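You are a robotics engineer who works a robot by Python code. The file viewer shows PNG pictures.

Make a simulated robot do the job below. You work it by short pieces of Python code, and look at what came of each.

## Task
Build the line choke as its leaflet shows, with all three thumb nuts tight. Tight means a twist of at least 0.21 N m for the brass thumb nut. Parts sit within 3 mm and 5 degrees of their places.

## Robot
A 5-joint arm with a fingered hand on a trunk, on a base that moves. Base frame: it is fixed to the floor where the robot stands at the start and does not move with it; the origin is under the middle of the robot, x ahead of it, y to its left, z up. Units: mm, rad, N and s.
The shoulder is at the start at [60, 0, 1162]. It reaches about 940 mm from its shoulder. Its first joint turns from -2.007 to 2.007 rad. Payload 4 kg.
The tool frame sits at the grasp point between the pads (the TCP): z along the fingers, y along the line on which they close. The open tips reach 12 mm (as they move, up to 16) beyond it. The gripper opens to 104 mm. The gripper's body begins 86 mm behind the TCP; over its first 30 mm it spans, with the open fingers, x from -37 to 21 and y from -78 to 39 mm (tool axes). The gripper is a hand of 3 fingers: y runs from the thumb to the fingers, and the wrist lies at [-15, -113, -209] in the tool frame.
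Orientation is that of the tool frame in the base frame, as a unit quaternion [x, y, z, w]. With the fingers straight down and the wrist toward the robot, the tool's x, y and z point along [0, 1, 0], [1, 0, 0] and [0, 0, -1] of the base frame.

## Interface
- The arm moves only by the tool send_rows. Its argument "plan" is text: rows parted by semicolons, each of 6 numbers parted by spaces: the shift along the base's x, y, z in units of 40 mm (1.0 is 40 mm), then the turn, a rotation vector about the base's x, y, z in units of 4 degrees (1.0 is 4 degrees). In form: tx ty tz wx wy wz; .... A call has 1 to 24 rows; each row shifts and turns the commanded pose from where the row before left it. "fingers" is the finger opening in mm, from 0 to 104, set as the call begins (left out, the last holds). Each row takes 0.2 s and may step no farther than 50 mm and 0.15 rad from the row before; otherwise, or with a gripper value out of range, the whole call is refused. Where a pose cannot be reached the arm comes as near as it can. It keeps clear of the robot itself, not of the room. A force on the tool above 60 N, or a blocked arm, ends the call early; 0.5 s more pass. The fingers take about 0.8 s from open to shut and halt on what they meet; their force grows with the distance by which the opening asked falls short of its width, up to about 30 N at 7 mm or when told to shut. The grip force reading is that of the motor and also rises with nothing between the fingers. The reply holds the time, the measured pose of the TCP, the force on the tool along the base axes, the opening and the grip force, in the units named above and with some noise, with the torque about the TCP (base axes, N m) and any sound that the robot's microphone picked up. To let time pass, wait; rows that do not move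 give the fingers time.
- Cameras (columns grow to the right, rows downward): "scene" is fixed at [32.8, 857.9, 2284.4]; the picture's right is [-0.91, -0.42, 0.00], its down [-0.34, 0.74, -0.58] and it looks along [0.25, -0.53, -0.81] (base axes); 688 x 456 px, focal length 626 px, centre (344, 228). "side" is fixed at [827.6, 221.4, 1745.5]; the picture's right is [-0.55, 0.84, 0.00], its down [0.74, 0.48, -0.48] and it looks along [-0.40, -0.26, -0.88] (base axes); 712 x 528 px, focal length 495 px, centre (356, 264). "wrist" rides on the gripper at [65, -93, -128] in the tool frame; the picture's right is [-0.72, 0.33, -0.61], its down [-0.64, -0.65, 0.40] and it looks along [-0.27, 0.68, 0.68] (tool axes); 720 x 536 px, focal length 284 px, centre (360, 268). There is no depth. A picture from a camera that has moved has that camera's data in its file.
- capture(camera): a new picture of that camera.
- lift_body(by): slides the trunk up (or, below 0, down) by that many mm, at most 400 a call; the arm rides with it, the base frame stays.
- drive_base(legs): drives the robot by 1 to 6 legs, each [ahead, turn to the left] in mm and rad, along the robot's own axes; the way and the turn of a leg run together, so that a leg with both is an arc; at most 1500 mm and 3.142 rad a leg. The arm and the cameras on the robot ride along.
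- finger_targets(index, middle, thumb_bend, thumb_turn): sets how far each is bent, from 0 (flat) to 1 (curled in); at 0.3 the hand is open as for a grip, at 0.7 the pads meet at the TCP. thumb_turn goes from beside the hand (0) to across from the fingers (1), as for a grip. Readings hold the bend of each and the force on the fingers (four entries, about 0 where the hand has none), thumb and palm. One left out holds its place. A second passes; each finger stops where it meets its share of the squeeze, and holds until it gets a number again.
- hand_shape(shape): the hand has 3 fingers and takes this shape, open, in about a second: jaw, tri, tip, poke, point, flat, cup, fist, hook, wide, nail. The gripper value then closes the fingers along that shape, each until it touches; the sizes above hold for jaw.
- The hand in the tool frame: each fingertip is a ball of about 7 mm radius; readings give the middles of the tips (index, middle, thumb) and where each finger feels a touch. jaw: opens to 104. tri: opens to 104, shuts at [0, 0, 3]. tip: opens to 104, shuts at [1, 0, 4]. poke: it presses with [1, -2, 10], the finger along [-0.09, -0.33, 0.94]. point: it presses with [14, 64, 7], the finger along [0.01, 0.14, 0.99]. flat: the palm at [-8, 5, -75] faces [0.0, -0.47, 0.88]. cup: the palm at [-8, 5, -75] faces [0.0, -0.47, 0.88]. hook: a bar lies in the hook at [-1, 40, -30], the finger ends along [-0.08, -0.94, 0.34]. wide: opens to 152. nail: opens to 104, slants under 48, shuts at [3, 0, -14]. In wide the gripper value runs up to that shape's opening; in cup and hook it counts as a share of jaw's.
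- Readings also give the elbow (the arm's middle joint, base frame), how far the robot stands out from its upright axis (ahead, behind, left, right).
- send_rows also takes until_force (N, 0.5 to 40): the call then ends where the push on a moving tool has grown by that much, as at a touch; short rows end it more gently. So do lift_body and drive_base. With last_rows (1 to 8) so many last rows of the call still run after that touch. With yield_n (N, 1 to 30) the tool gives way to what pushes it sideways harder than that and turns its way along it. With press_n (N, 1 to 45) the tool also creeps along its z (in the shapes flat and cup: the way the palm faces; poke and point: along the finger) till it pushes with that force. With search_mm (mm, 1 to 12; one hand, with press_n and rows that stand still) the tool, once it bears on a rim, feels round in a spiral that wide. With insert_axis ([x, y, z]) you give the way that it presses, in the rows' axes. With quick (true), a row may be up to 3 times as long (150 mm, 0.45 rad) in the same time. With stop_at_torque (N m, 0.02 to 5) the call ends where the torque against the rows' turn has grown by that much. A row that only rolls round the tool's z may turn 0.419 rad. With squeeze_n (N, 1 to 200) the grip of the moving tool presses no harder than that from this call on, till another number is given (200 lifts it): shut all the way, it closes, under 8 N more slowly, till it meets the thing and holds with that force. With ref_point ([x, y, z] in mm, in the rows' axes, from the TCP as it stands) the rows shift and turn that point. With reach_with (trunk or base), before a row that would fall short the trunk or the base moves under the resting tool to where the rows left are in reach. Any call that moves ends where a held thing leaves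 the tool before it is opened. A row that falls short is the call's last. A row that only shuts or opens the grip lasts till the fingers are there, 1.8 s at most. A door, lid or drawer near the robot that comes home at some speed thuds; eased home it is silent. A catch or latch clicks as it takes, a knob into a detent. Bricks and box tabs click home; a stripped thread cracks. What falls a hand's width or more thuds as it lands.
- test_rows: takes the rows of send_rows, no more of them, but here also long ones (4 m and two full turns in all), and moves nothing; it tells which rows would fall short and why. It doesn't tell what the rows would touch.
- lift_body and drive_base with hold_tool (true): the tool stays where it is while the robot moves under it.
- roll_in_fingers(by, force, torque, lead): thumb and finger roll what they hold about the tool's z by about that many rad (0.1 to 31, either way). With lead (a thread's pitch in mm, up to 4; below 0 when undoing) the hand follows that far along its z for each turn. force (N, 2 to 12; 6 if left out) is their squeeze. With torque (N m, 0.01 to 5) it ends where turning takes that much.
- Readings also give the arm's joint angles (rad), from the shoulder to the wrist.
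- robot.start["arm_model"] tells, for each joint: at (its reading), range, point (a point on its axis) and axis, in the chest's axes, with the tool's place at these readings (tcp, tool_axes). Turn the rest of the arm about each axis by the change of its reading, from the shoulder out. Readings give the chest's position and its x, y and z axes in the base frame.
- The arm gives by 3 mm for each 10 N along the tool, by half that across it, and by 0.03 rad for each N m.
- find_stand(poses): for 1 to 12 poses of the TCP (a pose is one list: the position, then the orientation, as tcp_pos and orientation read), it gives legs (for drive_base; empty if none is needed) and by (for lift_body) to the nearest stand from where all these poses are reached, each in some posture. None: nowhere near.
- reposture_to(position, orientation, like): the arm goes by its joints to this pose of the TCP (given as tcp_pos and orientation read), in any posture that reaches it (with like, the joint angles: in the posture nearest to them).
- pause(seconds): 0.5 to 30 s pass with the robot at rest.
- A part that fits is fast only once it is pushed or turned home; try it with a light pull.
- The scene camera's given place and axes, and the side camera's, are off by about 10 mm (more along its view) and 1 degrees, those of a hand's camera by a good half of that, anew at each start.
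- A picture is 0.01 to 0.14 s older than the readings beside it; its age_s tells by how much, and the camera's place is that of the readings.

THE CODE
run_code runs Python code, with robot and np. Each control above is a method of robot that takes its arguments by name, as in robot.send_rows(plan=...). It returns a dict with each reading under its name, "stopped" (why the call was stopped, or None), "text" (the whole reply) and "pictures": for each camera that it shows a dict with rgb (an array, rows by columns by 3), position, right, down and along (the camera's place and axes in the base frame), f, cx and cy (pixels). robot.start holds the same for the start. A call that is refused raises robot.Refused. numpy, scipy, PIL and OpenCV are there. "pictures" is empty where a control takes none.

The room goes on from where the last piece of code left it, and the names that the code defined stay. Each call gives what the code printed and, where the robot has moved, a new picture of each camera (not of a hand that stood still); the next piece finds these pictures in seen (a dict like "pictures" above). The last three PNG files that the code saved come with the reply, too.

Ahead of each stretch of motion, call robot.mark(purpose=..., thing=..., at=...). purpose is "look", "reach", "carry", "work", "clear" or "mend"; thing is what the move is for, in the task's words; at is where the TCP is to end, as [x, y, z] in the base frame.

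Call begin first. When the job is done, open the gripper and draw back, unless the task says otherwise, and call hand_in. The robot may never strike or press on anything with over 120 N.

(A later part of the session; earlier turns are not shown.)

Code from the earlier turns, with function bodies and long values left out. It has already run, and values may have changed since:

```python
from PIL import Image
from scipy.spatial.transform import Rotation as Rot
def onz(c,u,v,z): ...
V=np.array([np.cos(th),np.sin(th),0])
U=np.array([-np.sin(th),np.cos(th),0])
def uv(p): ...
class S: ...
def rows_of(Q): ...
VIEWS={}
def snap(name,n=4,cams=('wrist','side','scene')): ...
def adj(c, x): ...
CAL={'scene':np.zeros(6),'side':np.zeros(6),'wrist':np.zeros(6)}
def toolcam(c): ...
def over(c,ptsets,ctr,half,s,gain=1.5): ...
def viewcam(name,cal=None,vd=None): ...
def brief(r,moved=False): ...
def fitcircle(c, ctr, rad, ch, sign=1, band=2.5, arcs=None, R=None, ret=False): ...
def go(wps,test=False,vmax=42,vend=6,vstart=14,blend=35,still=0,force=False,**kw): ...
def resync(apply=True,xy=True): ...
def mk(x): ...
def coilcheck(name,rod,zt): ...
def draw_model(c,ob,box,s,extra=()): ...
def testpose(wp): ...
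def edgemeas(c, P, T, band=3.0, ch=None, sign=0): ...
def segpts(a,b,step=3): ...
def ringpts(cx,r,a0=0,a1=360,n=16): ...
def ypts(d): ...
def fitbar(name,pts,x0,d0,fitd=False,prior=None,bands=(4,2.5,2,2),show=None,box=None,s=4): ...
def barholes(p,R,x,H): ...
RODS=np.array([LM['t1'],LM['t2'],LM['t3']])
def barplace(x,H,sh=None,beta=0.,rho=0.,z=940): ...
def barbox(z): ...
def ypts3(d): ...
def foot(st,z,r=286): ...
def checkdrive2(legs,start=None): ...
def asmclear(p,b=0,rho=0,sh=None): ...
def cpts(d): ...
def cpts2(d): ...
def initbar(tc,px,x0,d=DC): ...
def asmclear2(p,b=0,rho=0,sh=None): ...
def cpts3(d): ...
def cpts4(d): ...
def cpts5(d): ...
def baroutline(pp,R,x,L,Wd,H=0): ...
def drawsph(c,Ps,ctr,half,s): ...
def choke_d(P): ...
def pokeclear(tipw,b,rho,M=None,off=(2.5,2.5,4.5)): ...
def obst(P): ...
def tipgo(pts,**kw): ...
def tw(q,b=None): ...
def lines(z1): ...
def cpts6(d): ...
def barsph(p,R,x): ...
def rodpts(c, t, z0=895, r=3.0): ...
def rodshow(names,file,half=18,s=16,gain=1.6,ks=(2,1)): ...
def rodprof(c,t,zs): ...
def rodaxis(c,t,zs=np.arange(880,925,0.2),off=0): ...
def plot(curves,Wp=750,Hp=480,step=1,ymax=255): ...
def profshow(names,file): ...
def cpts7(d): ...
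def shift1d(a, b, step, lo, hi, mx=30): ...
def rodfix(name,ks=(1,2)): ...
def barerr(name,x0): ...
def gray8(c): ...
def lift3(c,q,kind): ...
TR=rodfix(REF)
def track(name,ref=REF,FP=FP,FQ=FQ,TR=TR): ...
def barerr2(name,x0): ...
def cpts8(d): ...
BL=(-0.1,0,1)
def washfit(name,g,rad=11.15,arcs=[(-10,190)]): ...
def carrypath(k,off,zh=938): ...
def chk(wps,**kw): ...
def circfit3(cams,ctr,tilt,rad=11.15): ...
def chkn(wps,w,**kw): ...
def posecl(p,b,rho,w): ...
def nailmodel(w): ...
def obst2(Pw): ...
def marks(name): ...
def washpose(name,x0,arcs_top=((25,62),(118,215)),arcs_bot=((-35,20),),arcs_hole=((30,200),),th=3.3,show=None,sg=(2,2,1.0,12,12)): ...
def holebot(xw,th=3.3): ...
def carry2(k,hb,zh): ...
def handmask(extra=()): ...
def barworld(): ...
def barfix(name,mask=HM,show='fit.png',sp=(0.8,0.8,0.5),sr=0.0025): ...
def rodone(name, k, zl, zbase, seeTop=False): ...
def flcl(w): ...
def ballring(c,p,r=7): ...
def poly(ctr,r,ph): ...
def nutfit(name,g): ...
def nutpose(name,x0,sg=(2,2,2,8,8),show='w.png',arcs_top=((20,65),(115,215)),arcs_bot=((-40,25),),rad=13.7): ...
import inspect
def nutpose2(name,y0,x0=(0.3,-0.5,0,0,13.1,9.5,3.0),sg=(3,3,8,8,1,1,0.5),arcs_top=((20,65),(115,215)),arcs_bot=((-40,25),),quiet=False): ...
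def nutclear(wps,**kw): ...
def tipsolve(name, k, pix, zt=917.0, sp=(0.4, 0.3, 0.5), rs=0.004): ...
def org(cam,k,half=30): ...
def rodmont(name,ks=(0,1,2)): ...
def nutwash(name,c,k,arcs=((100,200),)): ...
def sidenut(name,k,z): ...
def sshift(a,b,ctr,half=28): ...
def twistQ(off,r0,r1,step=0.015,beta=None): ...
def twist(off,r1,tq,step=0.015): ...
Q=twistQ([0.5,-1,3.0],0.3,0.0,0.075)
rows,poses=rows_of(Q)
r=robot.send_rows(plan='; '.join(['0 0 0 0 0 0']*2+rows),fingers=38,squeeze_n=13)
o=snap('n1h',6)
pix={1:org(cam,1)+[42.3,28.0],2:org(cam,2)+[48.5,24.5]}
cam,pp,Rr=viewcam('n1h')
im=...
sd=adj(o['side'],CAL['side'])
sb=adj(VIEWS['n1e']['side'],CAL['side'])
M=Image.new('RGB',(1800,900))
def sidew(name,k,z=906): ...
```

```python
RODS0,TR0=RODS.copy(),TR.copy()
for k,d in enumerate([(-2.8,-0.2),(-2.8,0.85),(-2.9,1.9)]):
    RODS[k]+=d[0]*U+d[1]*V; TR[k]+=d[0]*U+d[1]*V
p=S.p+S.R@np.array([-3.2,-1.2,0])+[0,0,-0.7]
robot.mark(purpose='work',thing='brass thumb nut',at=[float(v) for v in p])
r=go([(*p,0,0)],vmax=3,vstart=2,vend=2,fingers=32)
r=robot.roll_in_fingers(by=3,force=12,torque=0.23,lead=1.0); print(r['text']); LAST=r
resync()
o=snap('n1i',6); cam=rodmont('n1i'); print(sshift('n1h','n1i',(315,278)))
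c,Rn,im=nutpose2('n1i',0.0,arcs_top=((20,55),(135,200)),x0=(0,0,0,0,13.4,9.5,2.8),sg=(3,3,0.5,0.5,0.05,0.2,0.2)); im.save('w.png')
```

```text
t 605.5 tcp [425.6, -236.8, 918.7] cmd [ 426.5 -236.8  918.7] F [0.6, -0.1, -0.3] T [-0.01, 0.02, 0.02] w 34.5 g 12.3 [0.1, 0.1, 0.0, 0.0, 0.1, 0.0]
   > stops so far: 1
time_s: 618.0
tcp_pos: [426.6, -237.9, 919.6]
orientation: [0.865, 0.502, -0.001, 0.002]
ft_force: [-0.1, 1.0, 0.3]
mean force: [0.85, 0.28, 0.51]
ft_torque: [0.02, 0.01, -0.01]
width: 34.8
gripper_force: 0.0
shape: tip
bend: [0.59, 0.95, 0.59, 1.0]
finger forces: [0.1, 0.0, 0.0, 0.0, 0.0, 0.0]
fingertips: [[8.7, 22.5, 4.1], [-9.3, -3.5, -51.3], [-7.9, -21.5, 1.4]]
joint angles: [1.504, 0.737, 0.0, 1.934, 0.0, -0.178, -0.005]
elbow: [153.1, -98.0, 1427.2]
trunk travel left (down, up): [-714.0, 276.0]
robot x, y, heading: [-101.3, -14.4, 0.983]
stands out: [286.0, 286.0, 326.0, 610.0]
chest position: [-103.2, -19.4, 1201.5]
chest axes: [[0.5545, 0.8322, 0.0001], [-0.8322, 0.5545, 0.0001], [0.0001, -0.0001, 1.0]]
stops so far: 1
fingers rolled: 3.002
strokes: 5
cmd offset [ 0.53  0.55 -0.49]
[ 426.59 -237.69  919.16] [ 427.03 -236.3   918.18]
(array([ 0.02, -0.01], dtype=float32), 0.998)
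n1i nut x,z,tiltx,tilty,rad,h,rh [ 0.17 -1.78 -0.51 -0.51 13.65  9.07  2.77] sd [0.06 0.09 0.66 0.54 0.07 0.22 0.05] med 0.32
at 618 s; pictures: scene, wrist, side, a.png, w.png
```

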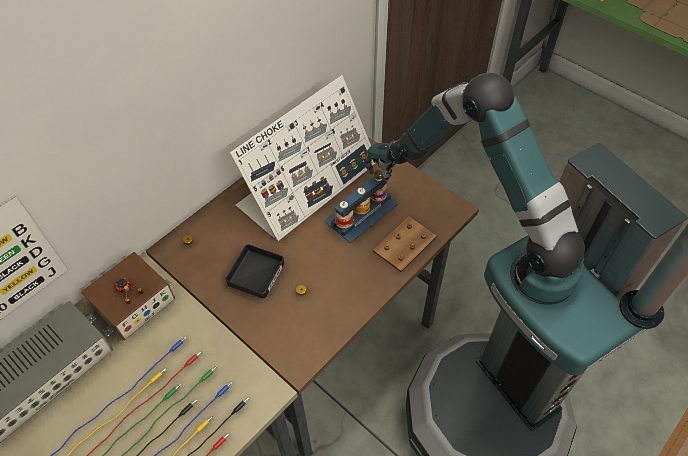

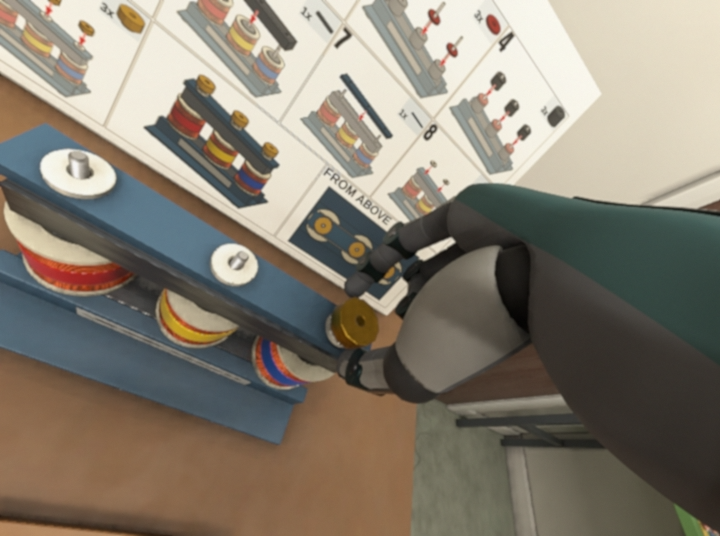

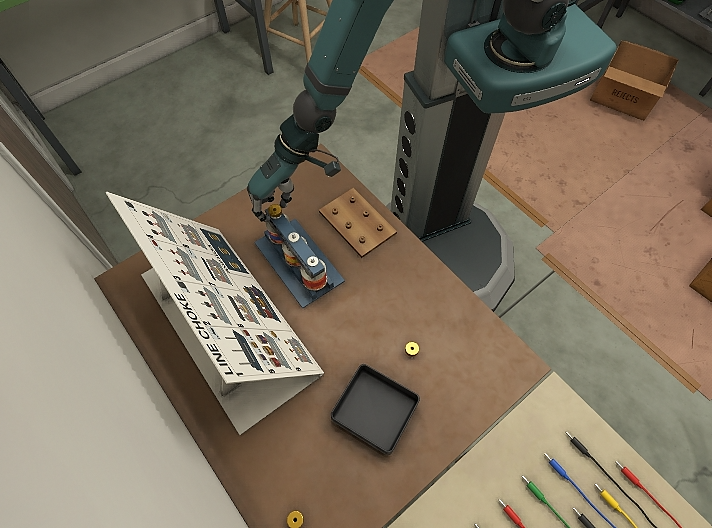

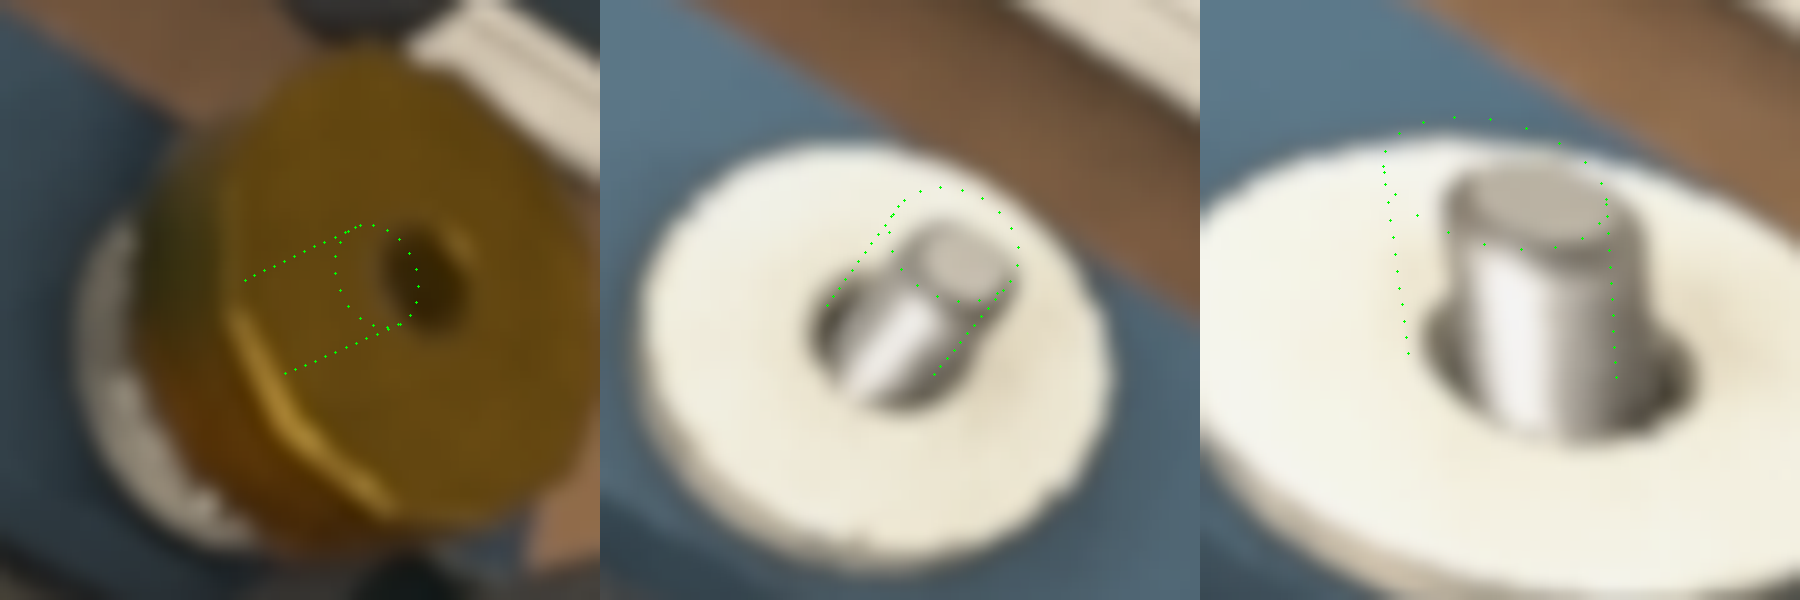

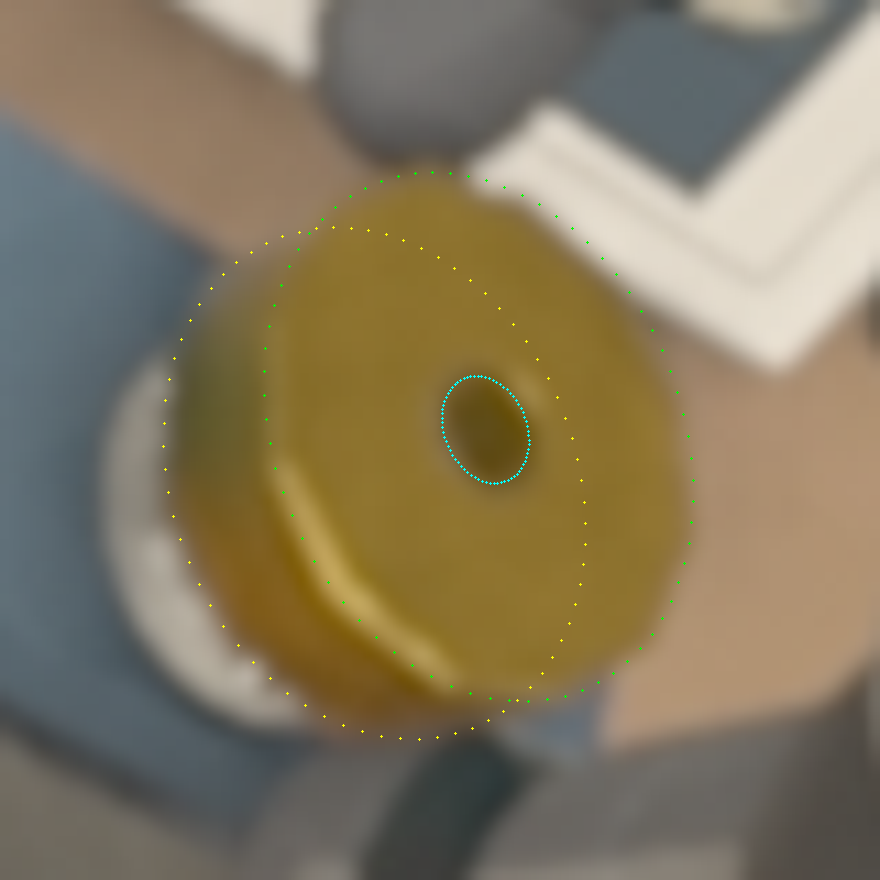

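```python
r=robot.roll_in_fingers(by=7,force=12,torque=0.23,lead=1.0); print(r['text']); LAST=r
resync()
o=snap('n1j',6); cam=rodmont('n1j'); print(sshift('n1h','n1j',(315,278)))
c,Rn,im=nutpose2('n1j',0.0,arcs_top=((20,55),(135,200)),x0=(0,-1,0,0,13.4,9.5,2.8),sg=(3,3,0.5,0.5,0.05,0.2,0.2)); im.save('w.png')
```

```text
time_s: 631.1
tcp_pos: [427.1, -237.1, 917.4]
orientation: [0.865, 0.502, -0.001, 0.002]
ft_force: [-1.1, 0.2, 0.0]
mean force: [-1.2, 0.5, -0.1]
ft_torque: [-0.02, 0.03, 0.01]
width: 23.7
gripper_force: 11.7
shape: tip
bend: [0.61, 1.0, 0.62, 1.0]
finger forces: [9.7, 0.1, 0.0, 0.0, 11.2, 0.0]
fingertips: [[-0.2, 18.0, 4.8], [-8.0, -1.9, -57.5], [1.1, -18.0, 3.6]]
touch: [[0.3, 14.2, 4.1], -, [0.3, -12.9, 2.7]]
joint angles: [1.506, 0.738, 0.0, 1.936, 0.0, -0.18, -0.007]
elbow: [153.1, -98.0, 1427.2]
trunk travel left (down, up): [-714.0, 276.0]
robot x, y, heading: [-101.3, -14.3, 0.983]
stands out: [286.0, 286.0, 326.0, 605.0]
chest position: [-103.2, -19.3, 1201.5]
chest axes: [[0.5543, 0.8323, 0.0], [-0.8323, 0.5543, 0.0001], [0.0001, -0.0001, 1.0]]
stops so far: 1
fingers rolled: 1.03
strokes: 2
stopped: the wrist has no room to roll
cmd offset [-0.52 -0.86  0.79]
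[ 426.3  -237.46  917.93] [ 426.51 -237.16  918.97]
(array([ 0.01, -0.01], dtype=float32), 0.997)
n1j nut x,z,tiltx,tilty,rad,h,rh [ 0.69 -3.33 -2.28 -0.24 13.42  9.32  2.53] sd [0.06 0.1  1.06 0.41 0.04 0.15 0.06] med 0.33
at 631 s; pictures: scene, wrist, side, a.png, w.png
```

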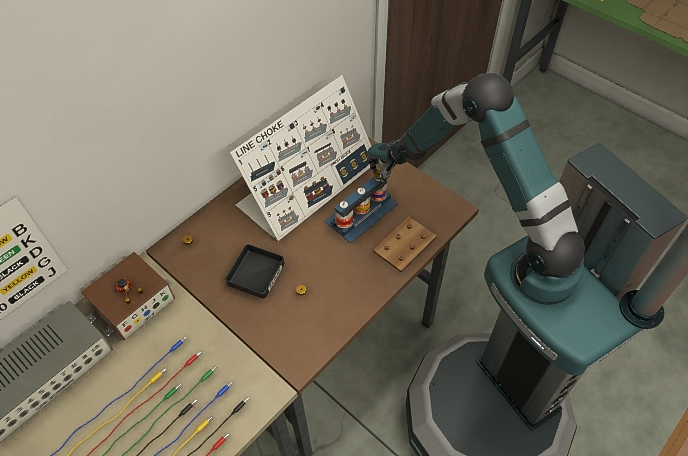

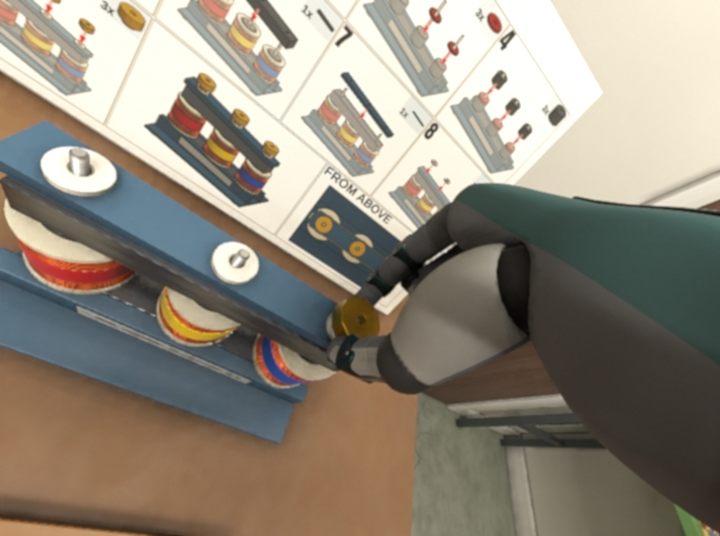

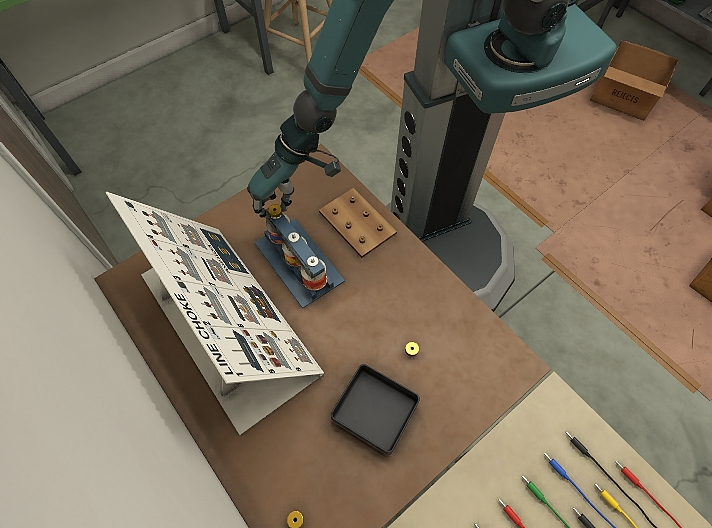

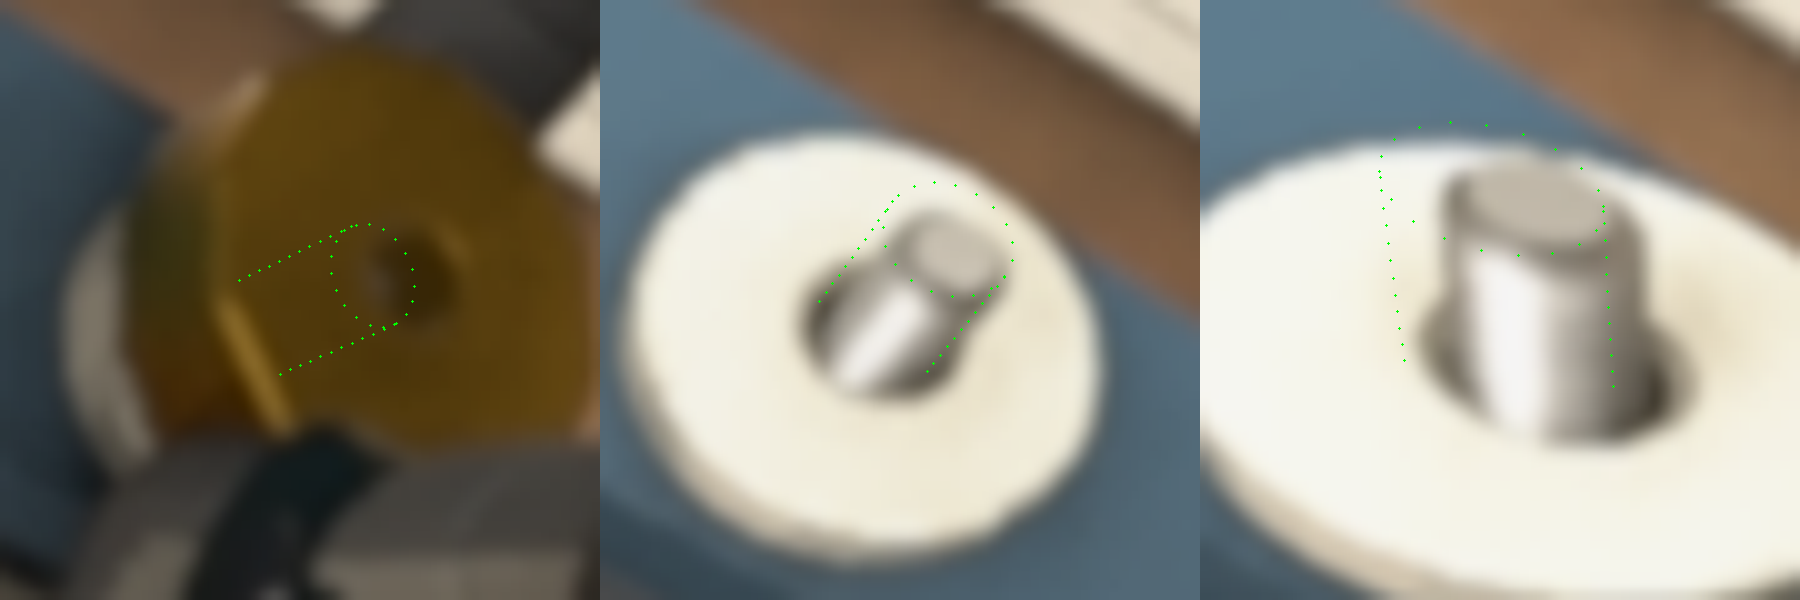

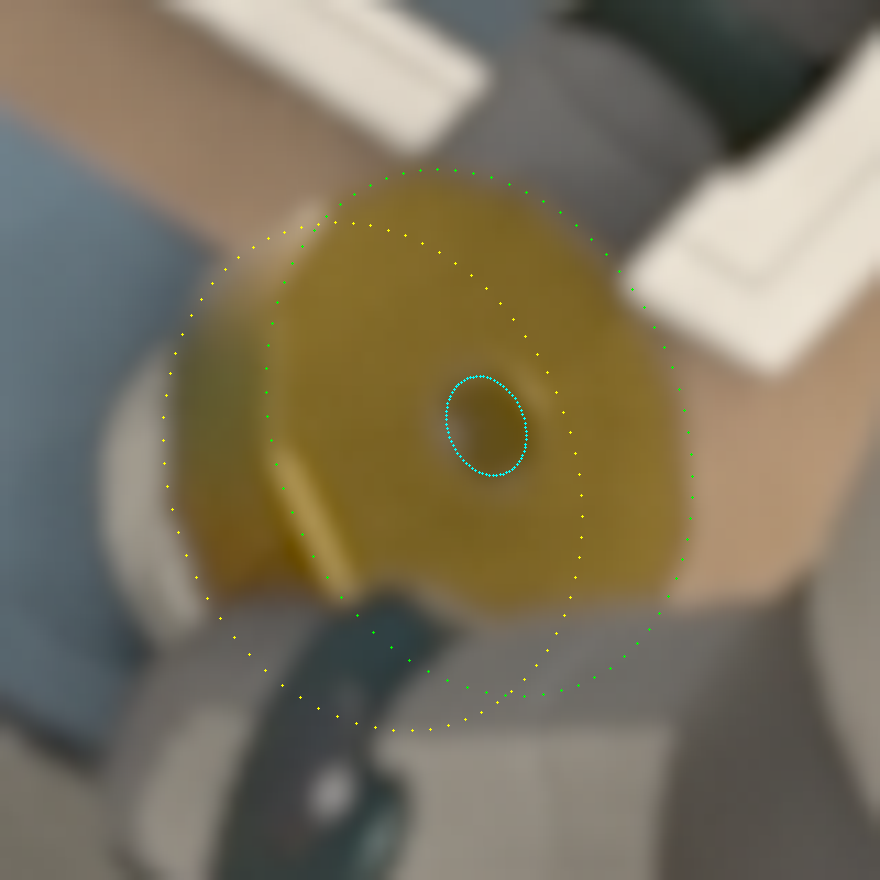

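```python
r=robot.roll_in_fingers(by=3,force=12,lead=1.0); print(r['text']); LAST=r
resync()
o=snap('n1k',6); print(sshift('n1h','n1k',(315,278)))
c,Rn,im=nutpose2('n1k',0.0,arcs_top=((20,55),(135,200)),x0=(0,-2,0,0,13.4,9.5,2.8),sg=(3,3,0.5,0.5,0.05,0.2,0.2))
M=Image.new('RGB',(1920,640))
for i,nm in enumerate(('n1i','n1j','n1k')): M.paste(over(toolcam(VIEWS[nm]['wrist']),[],np.array([0,0,2.]),32,10,1.8),(640*i,0))
M.save('w.png')
```

```text
time_s: 641.7
tcp_pos: [427.2, -236.8, 917.3]
orientation: [0.865, 0.503, -0.001, 0.002]
ft_force: [-0.1, -0.1, -0.1]
mean force: [0.15, -0.4, 0.08]
ft_torque: [0.01, 0.0, 0.02]
width: 23.2
gripper_force: 12.0
shape: tip
bend: [0.61, 1.0, 0.61, 1.0]
finger forces: [10.6, 0.1, 0.0, 0.0, 10.2, 0.0]
fingertips: [[-0.2, 18.0, 4.8], [-9.3, -1.8, -58.8], [1.1, -18.0, 3.6]]
touch: [[-0.2, 14.2, 4.4], -, [0.2, -13.4, 2.8]]
joint angles: [1.506, 0.74, 0.0, 1.936, 0.0, -0.182, -0.007]
elbow: [153.1, -98.0, 1427.2]
trunk travel left (down, up): [-714.0, 276.0]
robot x, y, heading: [-101.3, -14.3, 0.983]
stands out: [286.0, 286.0, 326.0, 605.0]
chest position: [-103.2, -19.4, 1201.5]
chest axes: [[0.5543, 0.8323, 0.0], [-0.8323, 0.5543, 0.0002], [0.0001, -0.0001, 1.0]]
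stops so far: 1
fingers rolled: 0.89
strokes: 2
stopped: the wrist has no room to roll
cmd offset [ 0.08 -0.05  0.12]
(array([-0.  , -0.06], dtype=float32), 0.997)
n1k nut x,z,tiltx,tilty,rad,h,rh [ 0.4  -3.4  -1.2  -0.88 13.42  9.65  2.52] sd [0.06 0.09 0.85 0.48 0.04 0.16 0.06] med 0.3
at 642 s; pictures: scene, wrist, side, w.png
```

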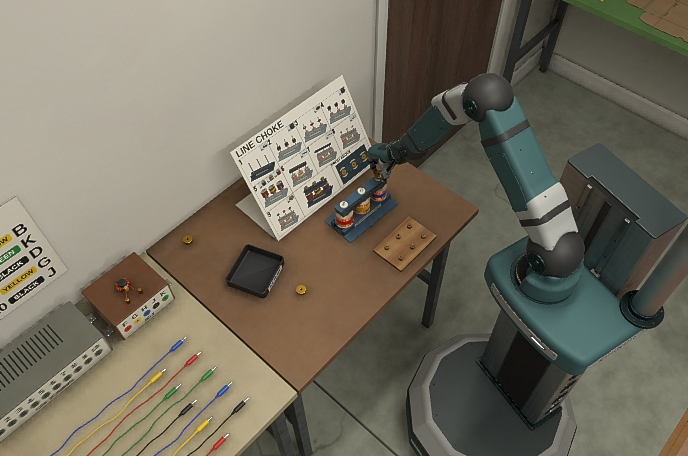

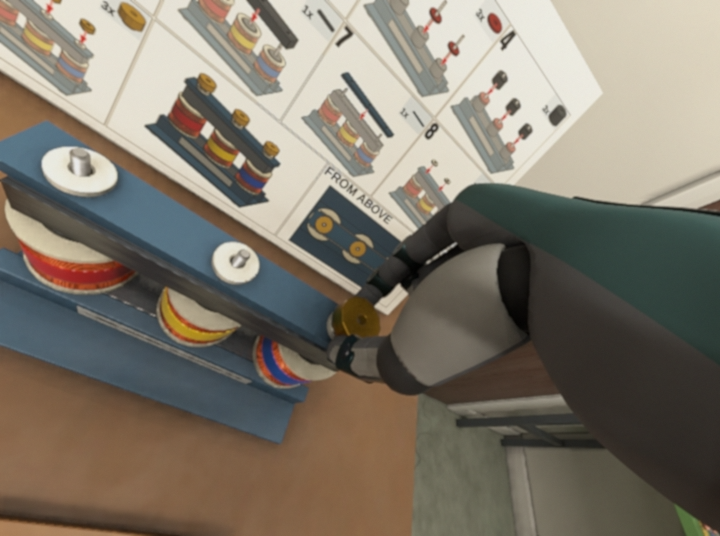

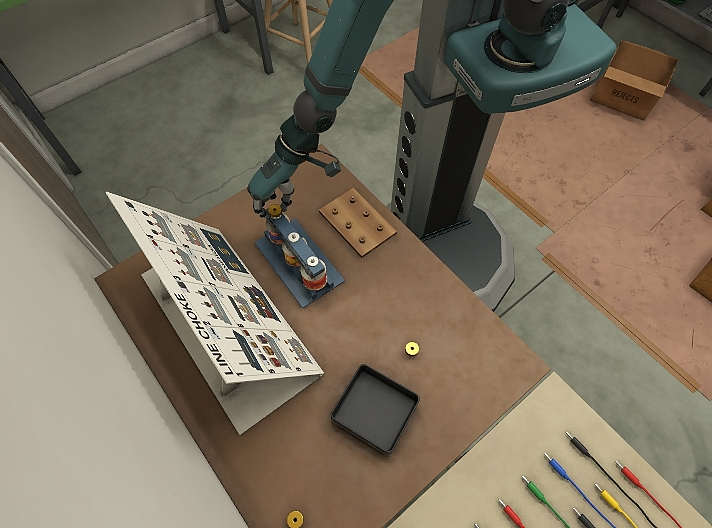

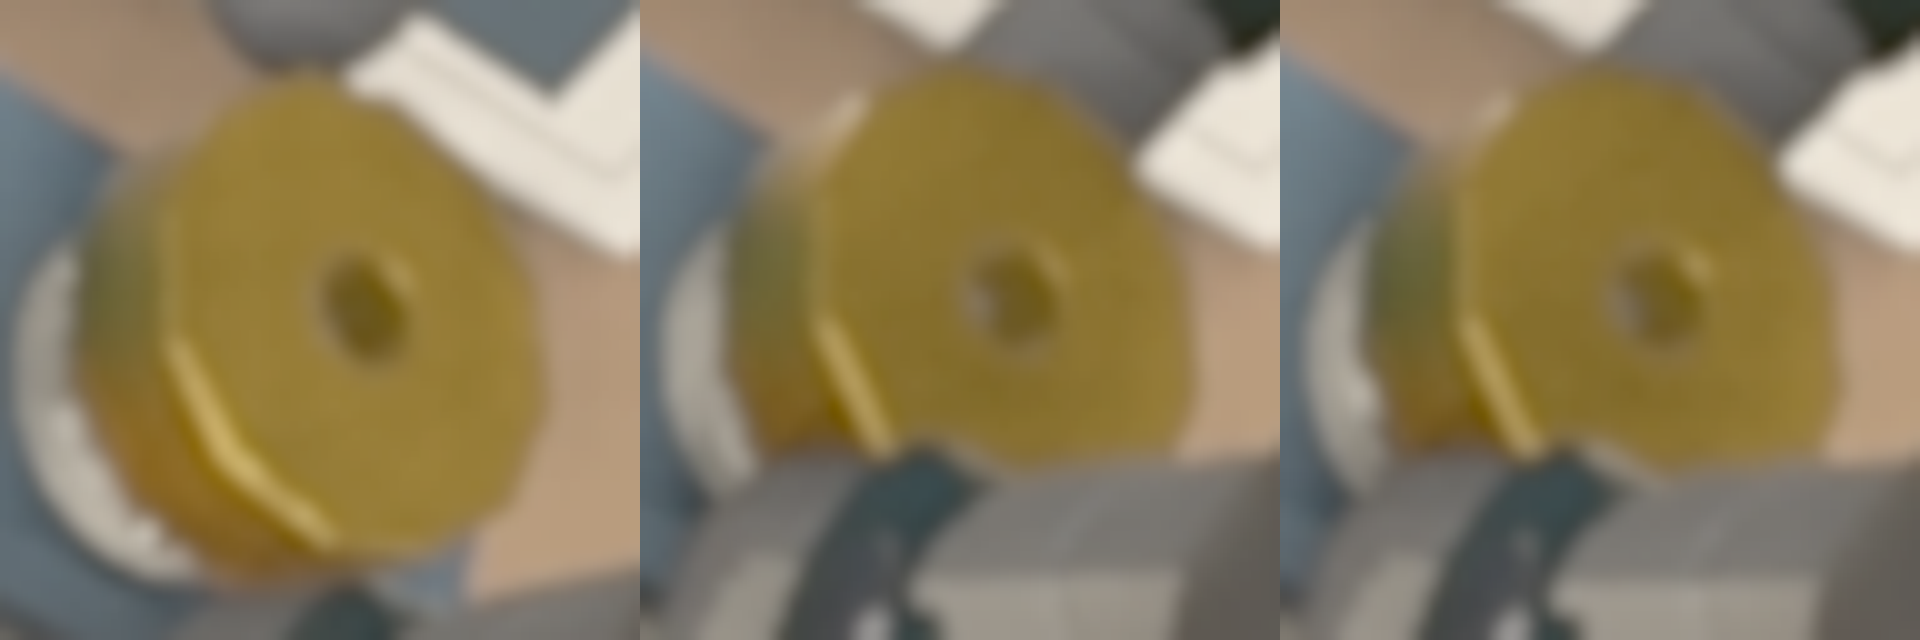

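```python
r=robot.finger_targets(index=0.54,thumb_bend=0.54,thumb_turn=0.88); print(r['text']); LAST=r
o=snap('n1l',6)
c,Rn,im=nutpose2('n1l',0.0,arcs_top=((20,215),),x0=(0,-2,0,0,13.4,9.5,2.8),sg=(3,3,0.5,0.5,0.05,0.2,0.2)); im.save('w.png')
```

```text
time_s: 643.0
tcp_pos: [427.1, -236.8, 917.6]
orientation: [0.865, 0.503, -0.001, 0.002]
ft_force: [0.7, -0.1, -0.4]
mean force: [0.06, -0.06, -0.19]
ft_torque: [0.04, 0.03, -0.04]
width: 44.3
gripper_force: 0.1
shape: fingers
bend: [0.54, 1.0, 0.54, 0.92]
finger forces: [0.0, 0.0, 0.1, 0.0, 0.0, 0.1]
fingertips: [[4.7, 28.5, 4.0], [-9.3, -1.8, -58.8], [15.8, -30.7, 2.6]]
joint angles: [1.506, 0.738, 0.0, 1.936, 0.0, -0.18, -0.007]
elbow: [153.1, -98.0, 1427.2]
trunk travel left (down, up): [-714.0, 276.0]
robot x, y, heading: [-101.3, -14.3, 0.983]
stands out: [286.0, 286.0, 326.0, 613.0]
chest position: [-103.2, -19.3, 1201.5]
chest axes: [[0.5542, 0.8324, 0.0], [-0.8324, 0.5542, 0.0001], [0.0001, -0.0001, 1.0]]
stops so far: 1
n1l nut x,z,tiltx,tilty,rad,h,rh [ 0.68 -3.49 -0.67 -1.5  13.26 10.45  2.76] sd [0.08 0.09 0.55 0.54 0.08 0.33 0.06] med 0.34
at 643 s; pictures: scene, wrist, side, w.png
```

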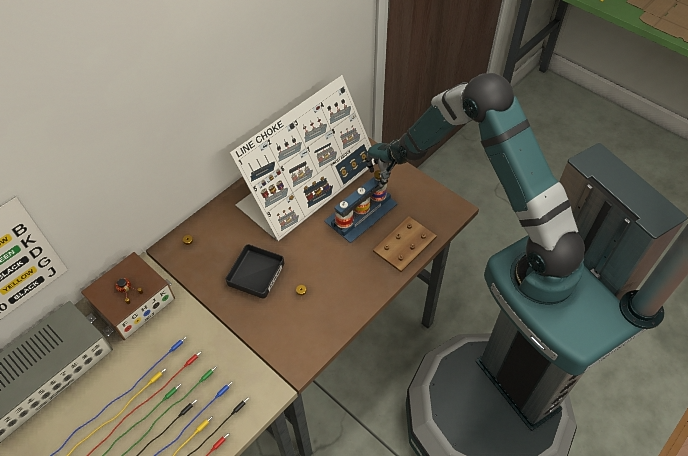

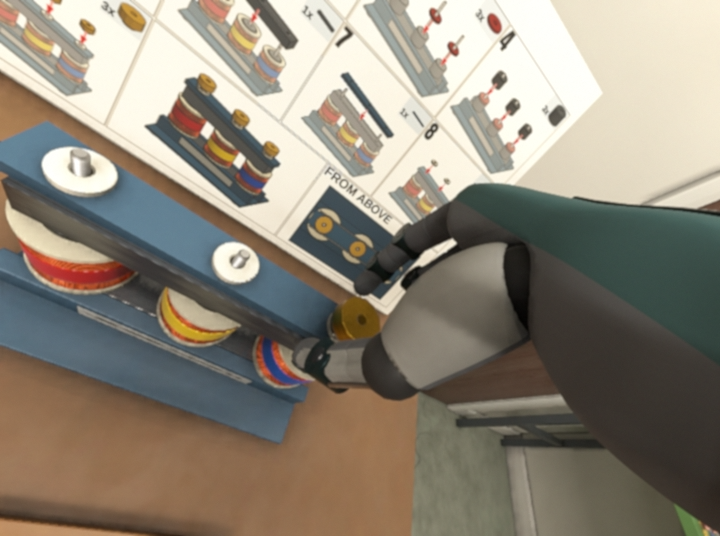

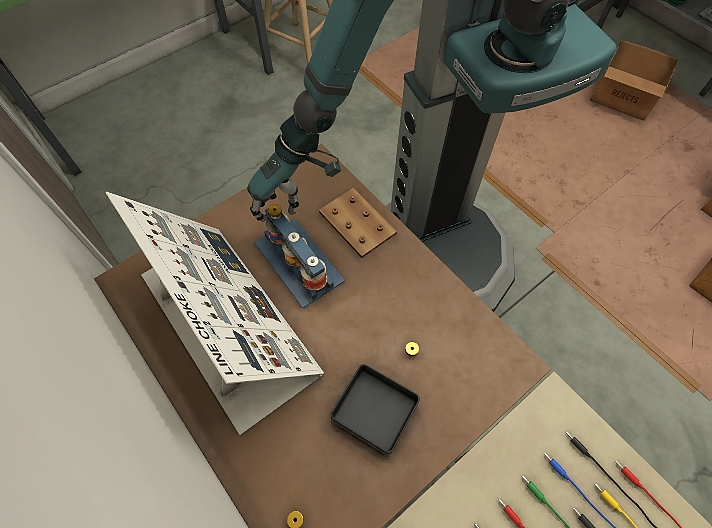

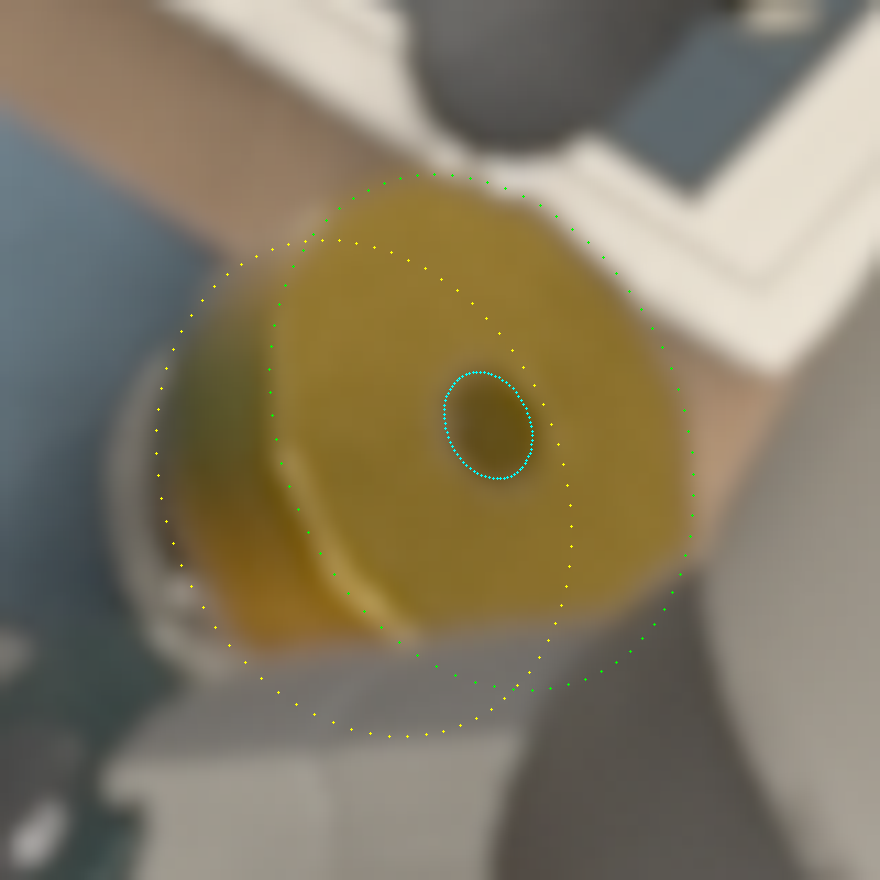

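```python
def rep(r):
    global LAST; LAST=r
    R=Rot.from_quat(r['orientation']).as_matrix(); F=R.T@np.array(r['ft_force']); T=R.T@np.array(r['ft_torque']); tp=np.array(r['fingertips']); m=(tp[0]+tp[2])/2
    Tn=T-np.cross(m/1000,F)
    print('t',r['time_s'],'F',F.round(1),'T',T.round(2),'Tz nut %.3f'%-Tn[2],'tips',tp[0],tp[2],'ff',r['finger forces'][0],r['finger forces'][4],'g',r['gripper_force'],'bend',r['bend'],'touch',r.get('touch'),r['stopped'],r.get('sound',''))
    return -Tn[2],np.linalg.norm(F),tp[2][0]-tp[0][0]
p=S.p+S.R@np.array([-12.2,0.6,0])+[0,0,1.0]
robot.mark(purpose='work',thing='brass thumb nut',at=[float(v) for v in p])
r=go([(*p,0,0)],vmax=7,vstart=5,vend=3,squeeze_n=24)
r=robot.finger_targets(index=0.57,thumb_bend=0.56,thumb_turn=0.84); rep(r)
o=snap('n1m',5)
c,Rn,im=nutpose2('n1m',-0.6,arcs_top=((20,55),(135,200)),x0=(12.8,-2,0,0,13.4,9.5,2.8),sg=(3,3,0.5,0.5,0.05,0.2,0.2)); im.save('w.png')
```

```text
t 643.9 tcp [420.4, -247.6, 919.2] cmd [ 421.  -248.1  920.1] F [0.5, -0.7, 0.1] T [0.0, -0.01, 0.0] w 44.2 g 0.1 [0.0, 0.0, 0.0, 0.1, 0.0, 0.1]
   > stops so far: 1
t 644.8 F [ 0.6  0.3 -0.7] T [ 0.02 -0.02  0.01] Tz nut -0.004 tips [ 5.9 25.2  3.9] [ 22.7 -28.6   1.9] ff 0.0 0.1 g 0.1 bend [0.56, 1.0, 0.55, 0.87] touch None None 
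n1m nut x,z,tiltx,tilty,rad,h,rh [13.26 -3.89 -0.22 -1.53 13.34  9.12  2.73] sd [0.06 0.08 0.5  0.48 0.05 0.2  0.05] med 0.25
at 645 s; pictures: scene, wrist, side, w.png
```

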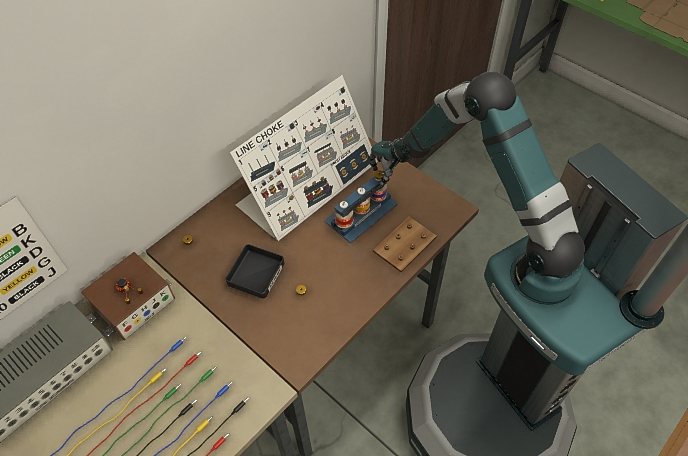

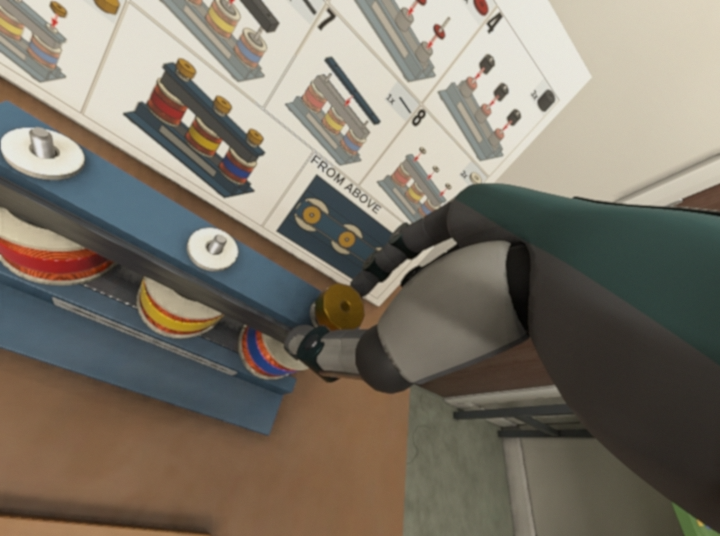

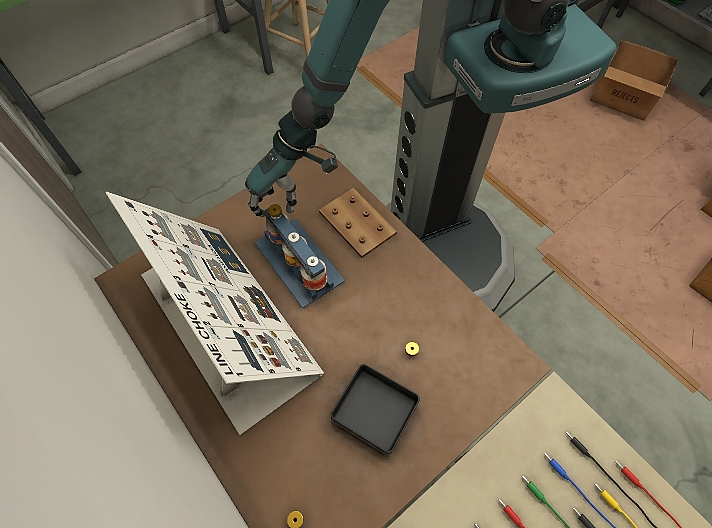

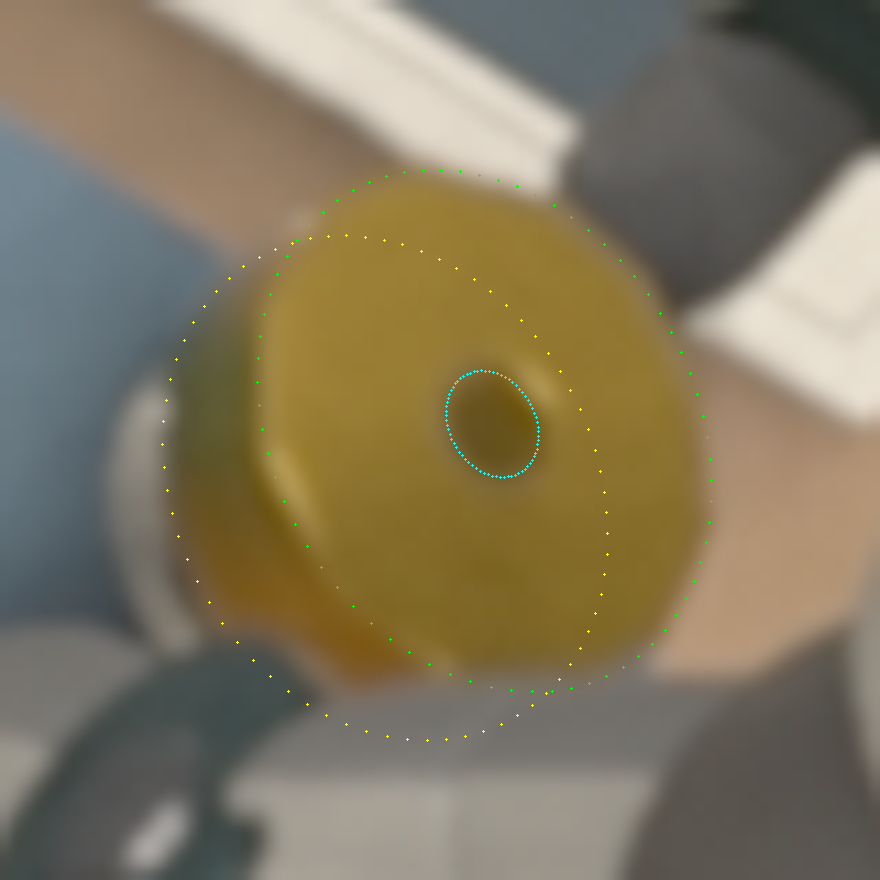

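```python
r=robot.finger_targets(index=0.665,thumb_bend=0.695,thumb_turn=0.85); T,F,d=rep(r); r1=r
if T<0.26 and F<6 and d<22:
    r=robot.pause(seconds=0.5); T,F,d=rep(r)
r=robot.finger_targets(index=0.56,thumb_bend=0.58); rep(r)
o=snap('n1n',5); print(sshift('n1h','n1n',(315,278)))
M=Image.new('RGB',(1280,640))
for i,nm in enumerate(('n1m','n1n')): M.paste(over(toolcam(VIEWS[nm]['wrist']),[],np.array([12.5,0,2.]),32,10,1.8),(640*i,0))
M.save('w.png'); print(r1['text'])
```

```text
t 646.0 F [-0.3 -2.1  0.4] T [ 0.   -0.01 -0.09] Tz nut 0.059 tips [ 6.6 18.1  6.5] [ 22.7 -14.2   2.8] ff 9.2 10.0 g 10.0 bend [0.6, 1.0, 0.7, 0.88] touch [[8.5, 14.5, 6.9], None, [21.0, -9.6, 2.2]] None 
t 646.5 F [-1.3 -1.3  0. ] T [-0.02 -0.03 -0.07] Tz nut 0.051 tips [ 6.7 17.8  4.5] [ 25.4 -13.6   2.9] ff 8.8 9.8 g 8.8 bend [0.6, 1.0, 0.7, 0.87] touch [[8.4, 13.5, 5.1], None, [22.0, -8.4, 2.1]] None 
t 647.7 F [-0.1  0.6 -0.2] T [ 0.02 -0.04 -0.  ] Tz nut 0.009 tips [ 7.2 26.4  4.2] [ 20.5 -28.4   2.2] ff 0.0 0.0 g 0.1 bend [0.55, 1.0, 0.55, 0.88] touch None None 
(array([ 0.01, -0.05], dtype=float32), 0.996)
time_s: 646.0
tcp_pos: [420.6, -247.9, 919.4]
orientation: [0.869, 0.495, -0.002, 0.002]
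ft_force: [-2.0, 0.8, -0.4]
mean force: [-1.37, 0.44, 0.73]
ft_torque: [-0.01, 0.01, 0.09]
width: 21.7
gripper_force: 10.0
shape: fingers
bend: [0.6, 1.0, 0.7, 0.88]
finger forces: [9.2, 0.1, 0.1, 0.0, 10.0, 0.1]
fingertips: [[6.6, 18.1, 6.5], [-9.3, -1.8, -58.8], [22.7, -14.2, 2.8]]
touch: [[8.5, 14.5, 6.9], -, [21.0, -9.6, 2.2]]
joint angles: [1.527, 0.735, 0.0, 1.939, 0.0, -0.18, -0.009]
elbow: [150.7, -99.0, 1429.7]
trunk travel left (down, up): [-714.0, 276.0]
robot x, y, heading: [-101.3, -14.4, 0.983]
stands out: [286.0, 286.0, 326.0, 604.0]
chest position: [-103.6, -19.3, 1201.5]
chest axes: [[0.5543, 0.8323, 0.0002], [-0.8323, 0.5543, -0.0002], [-0.0002, 0.0, 1.0]]
stops so far: 1
at 648 s; pictures: scene, wrist, side, w.png
```

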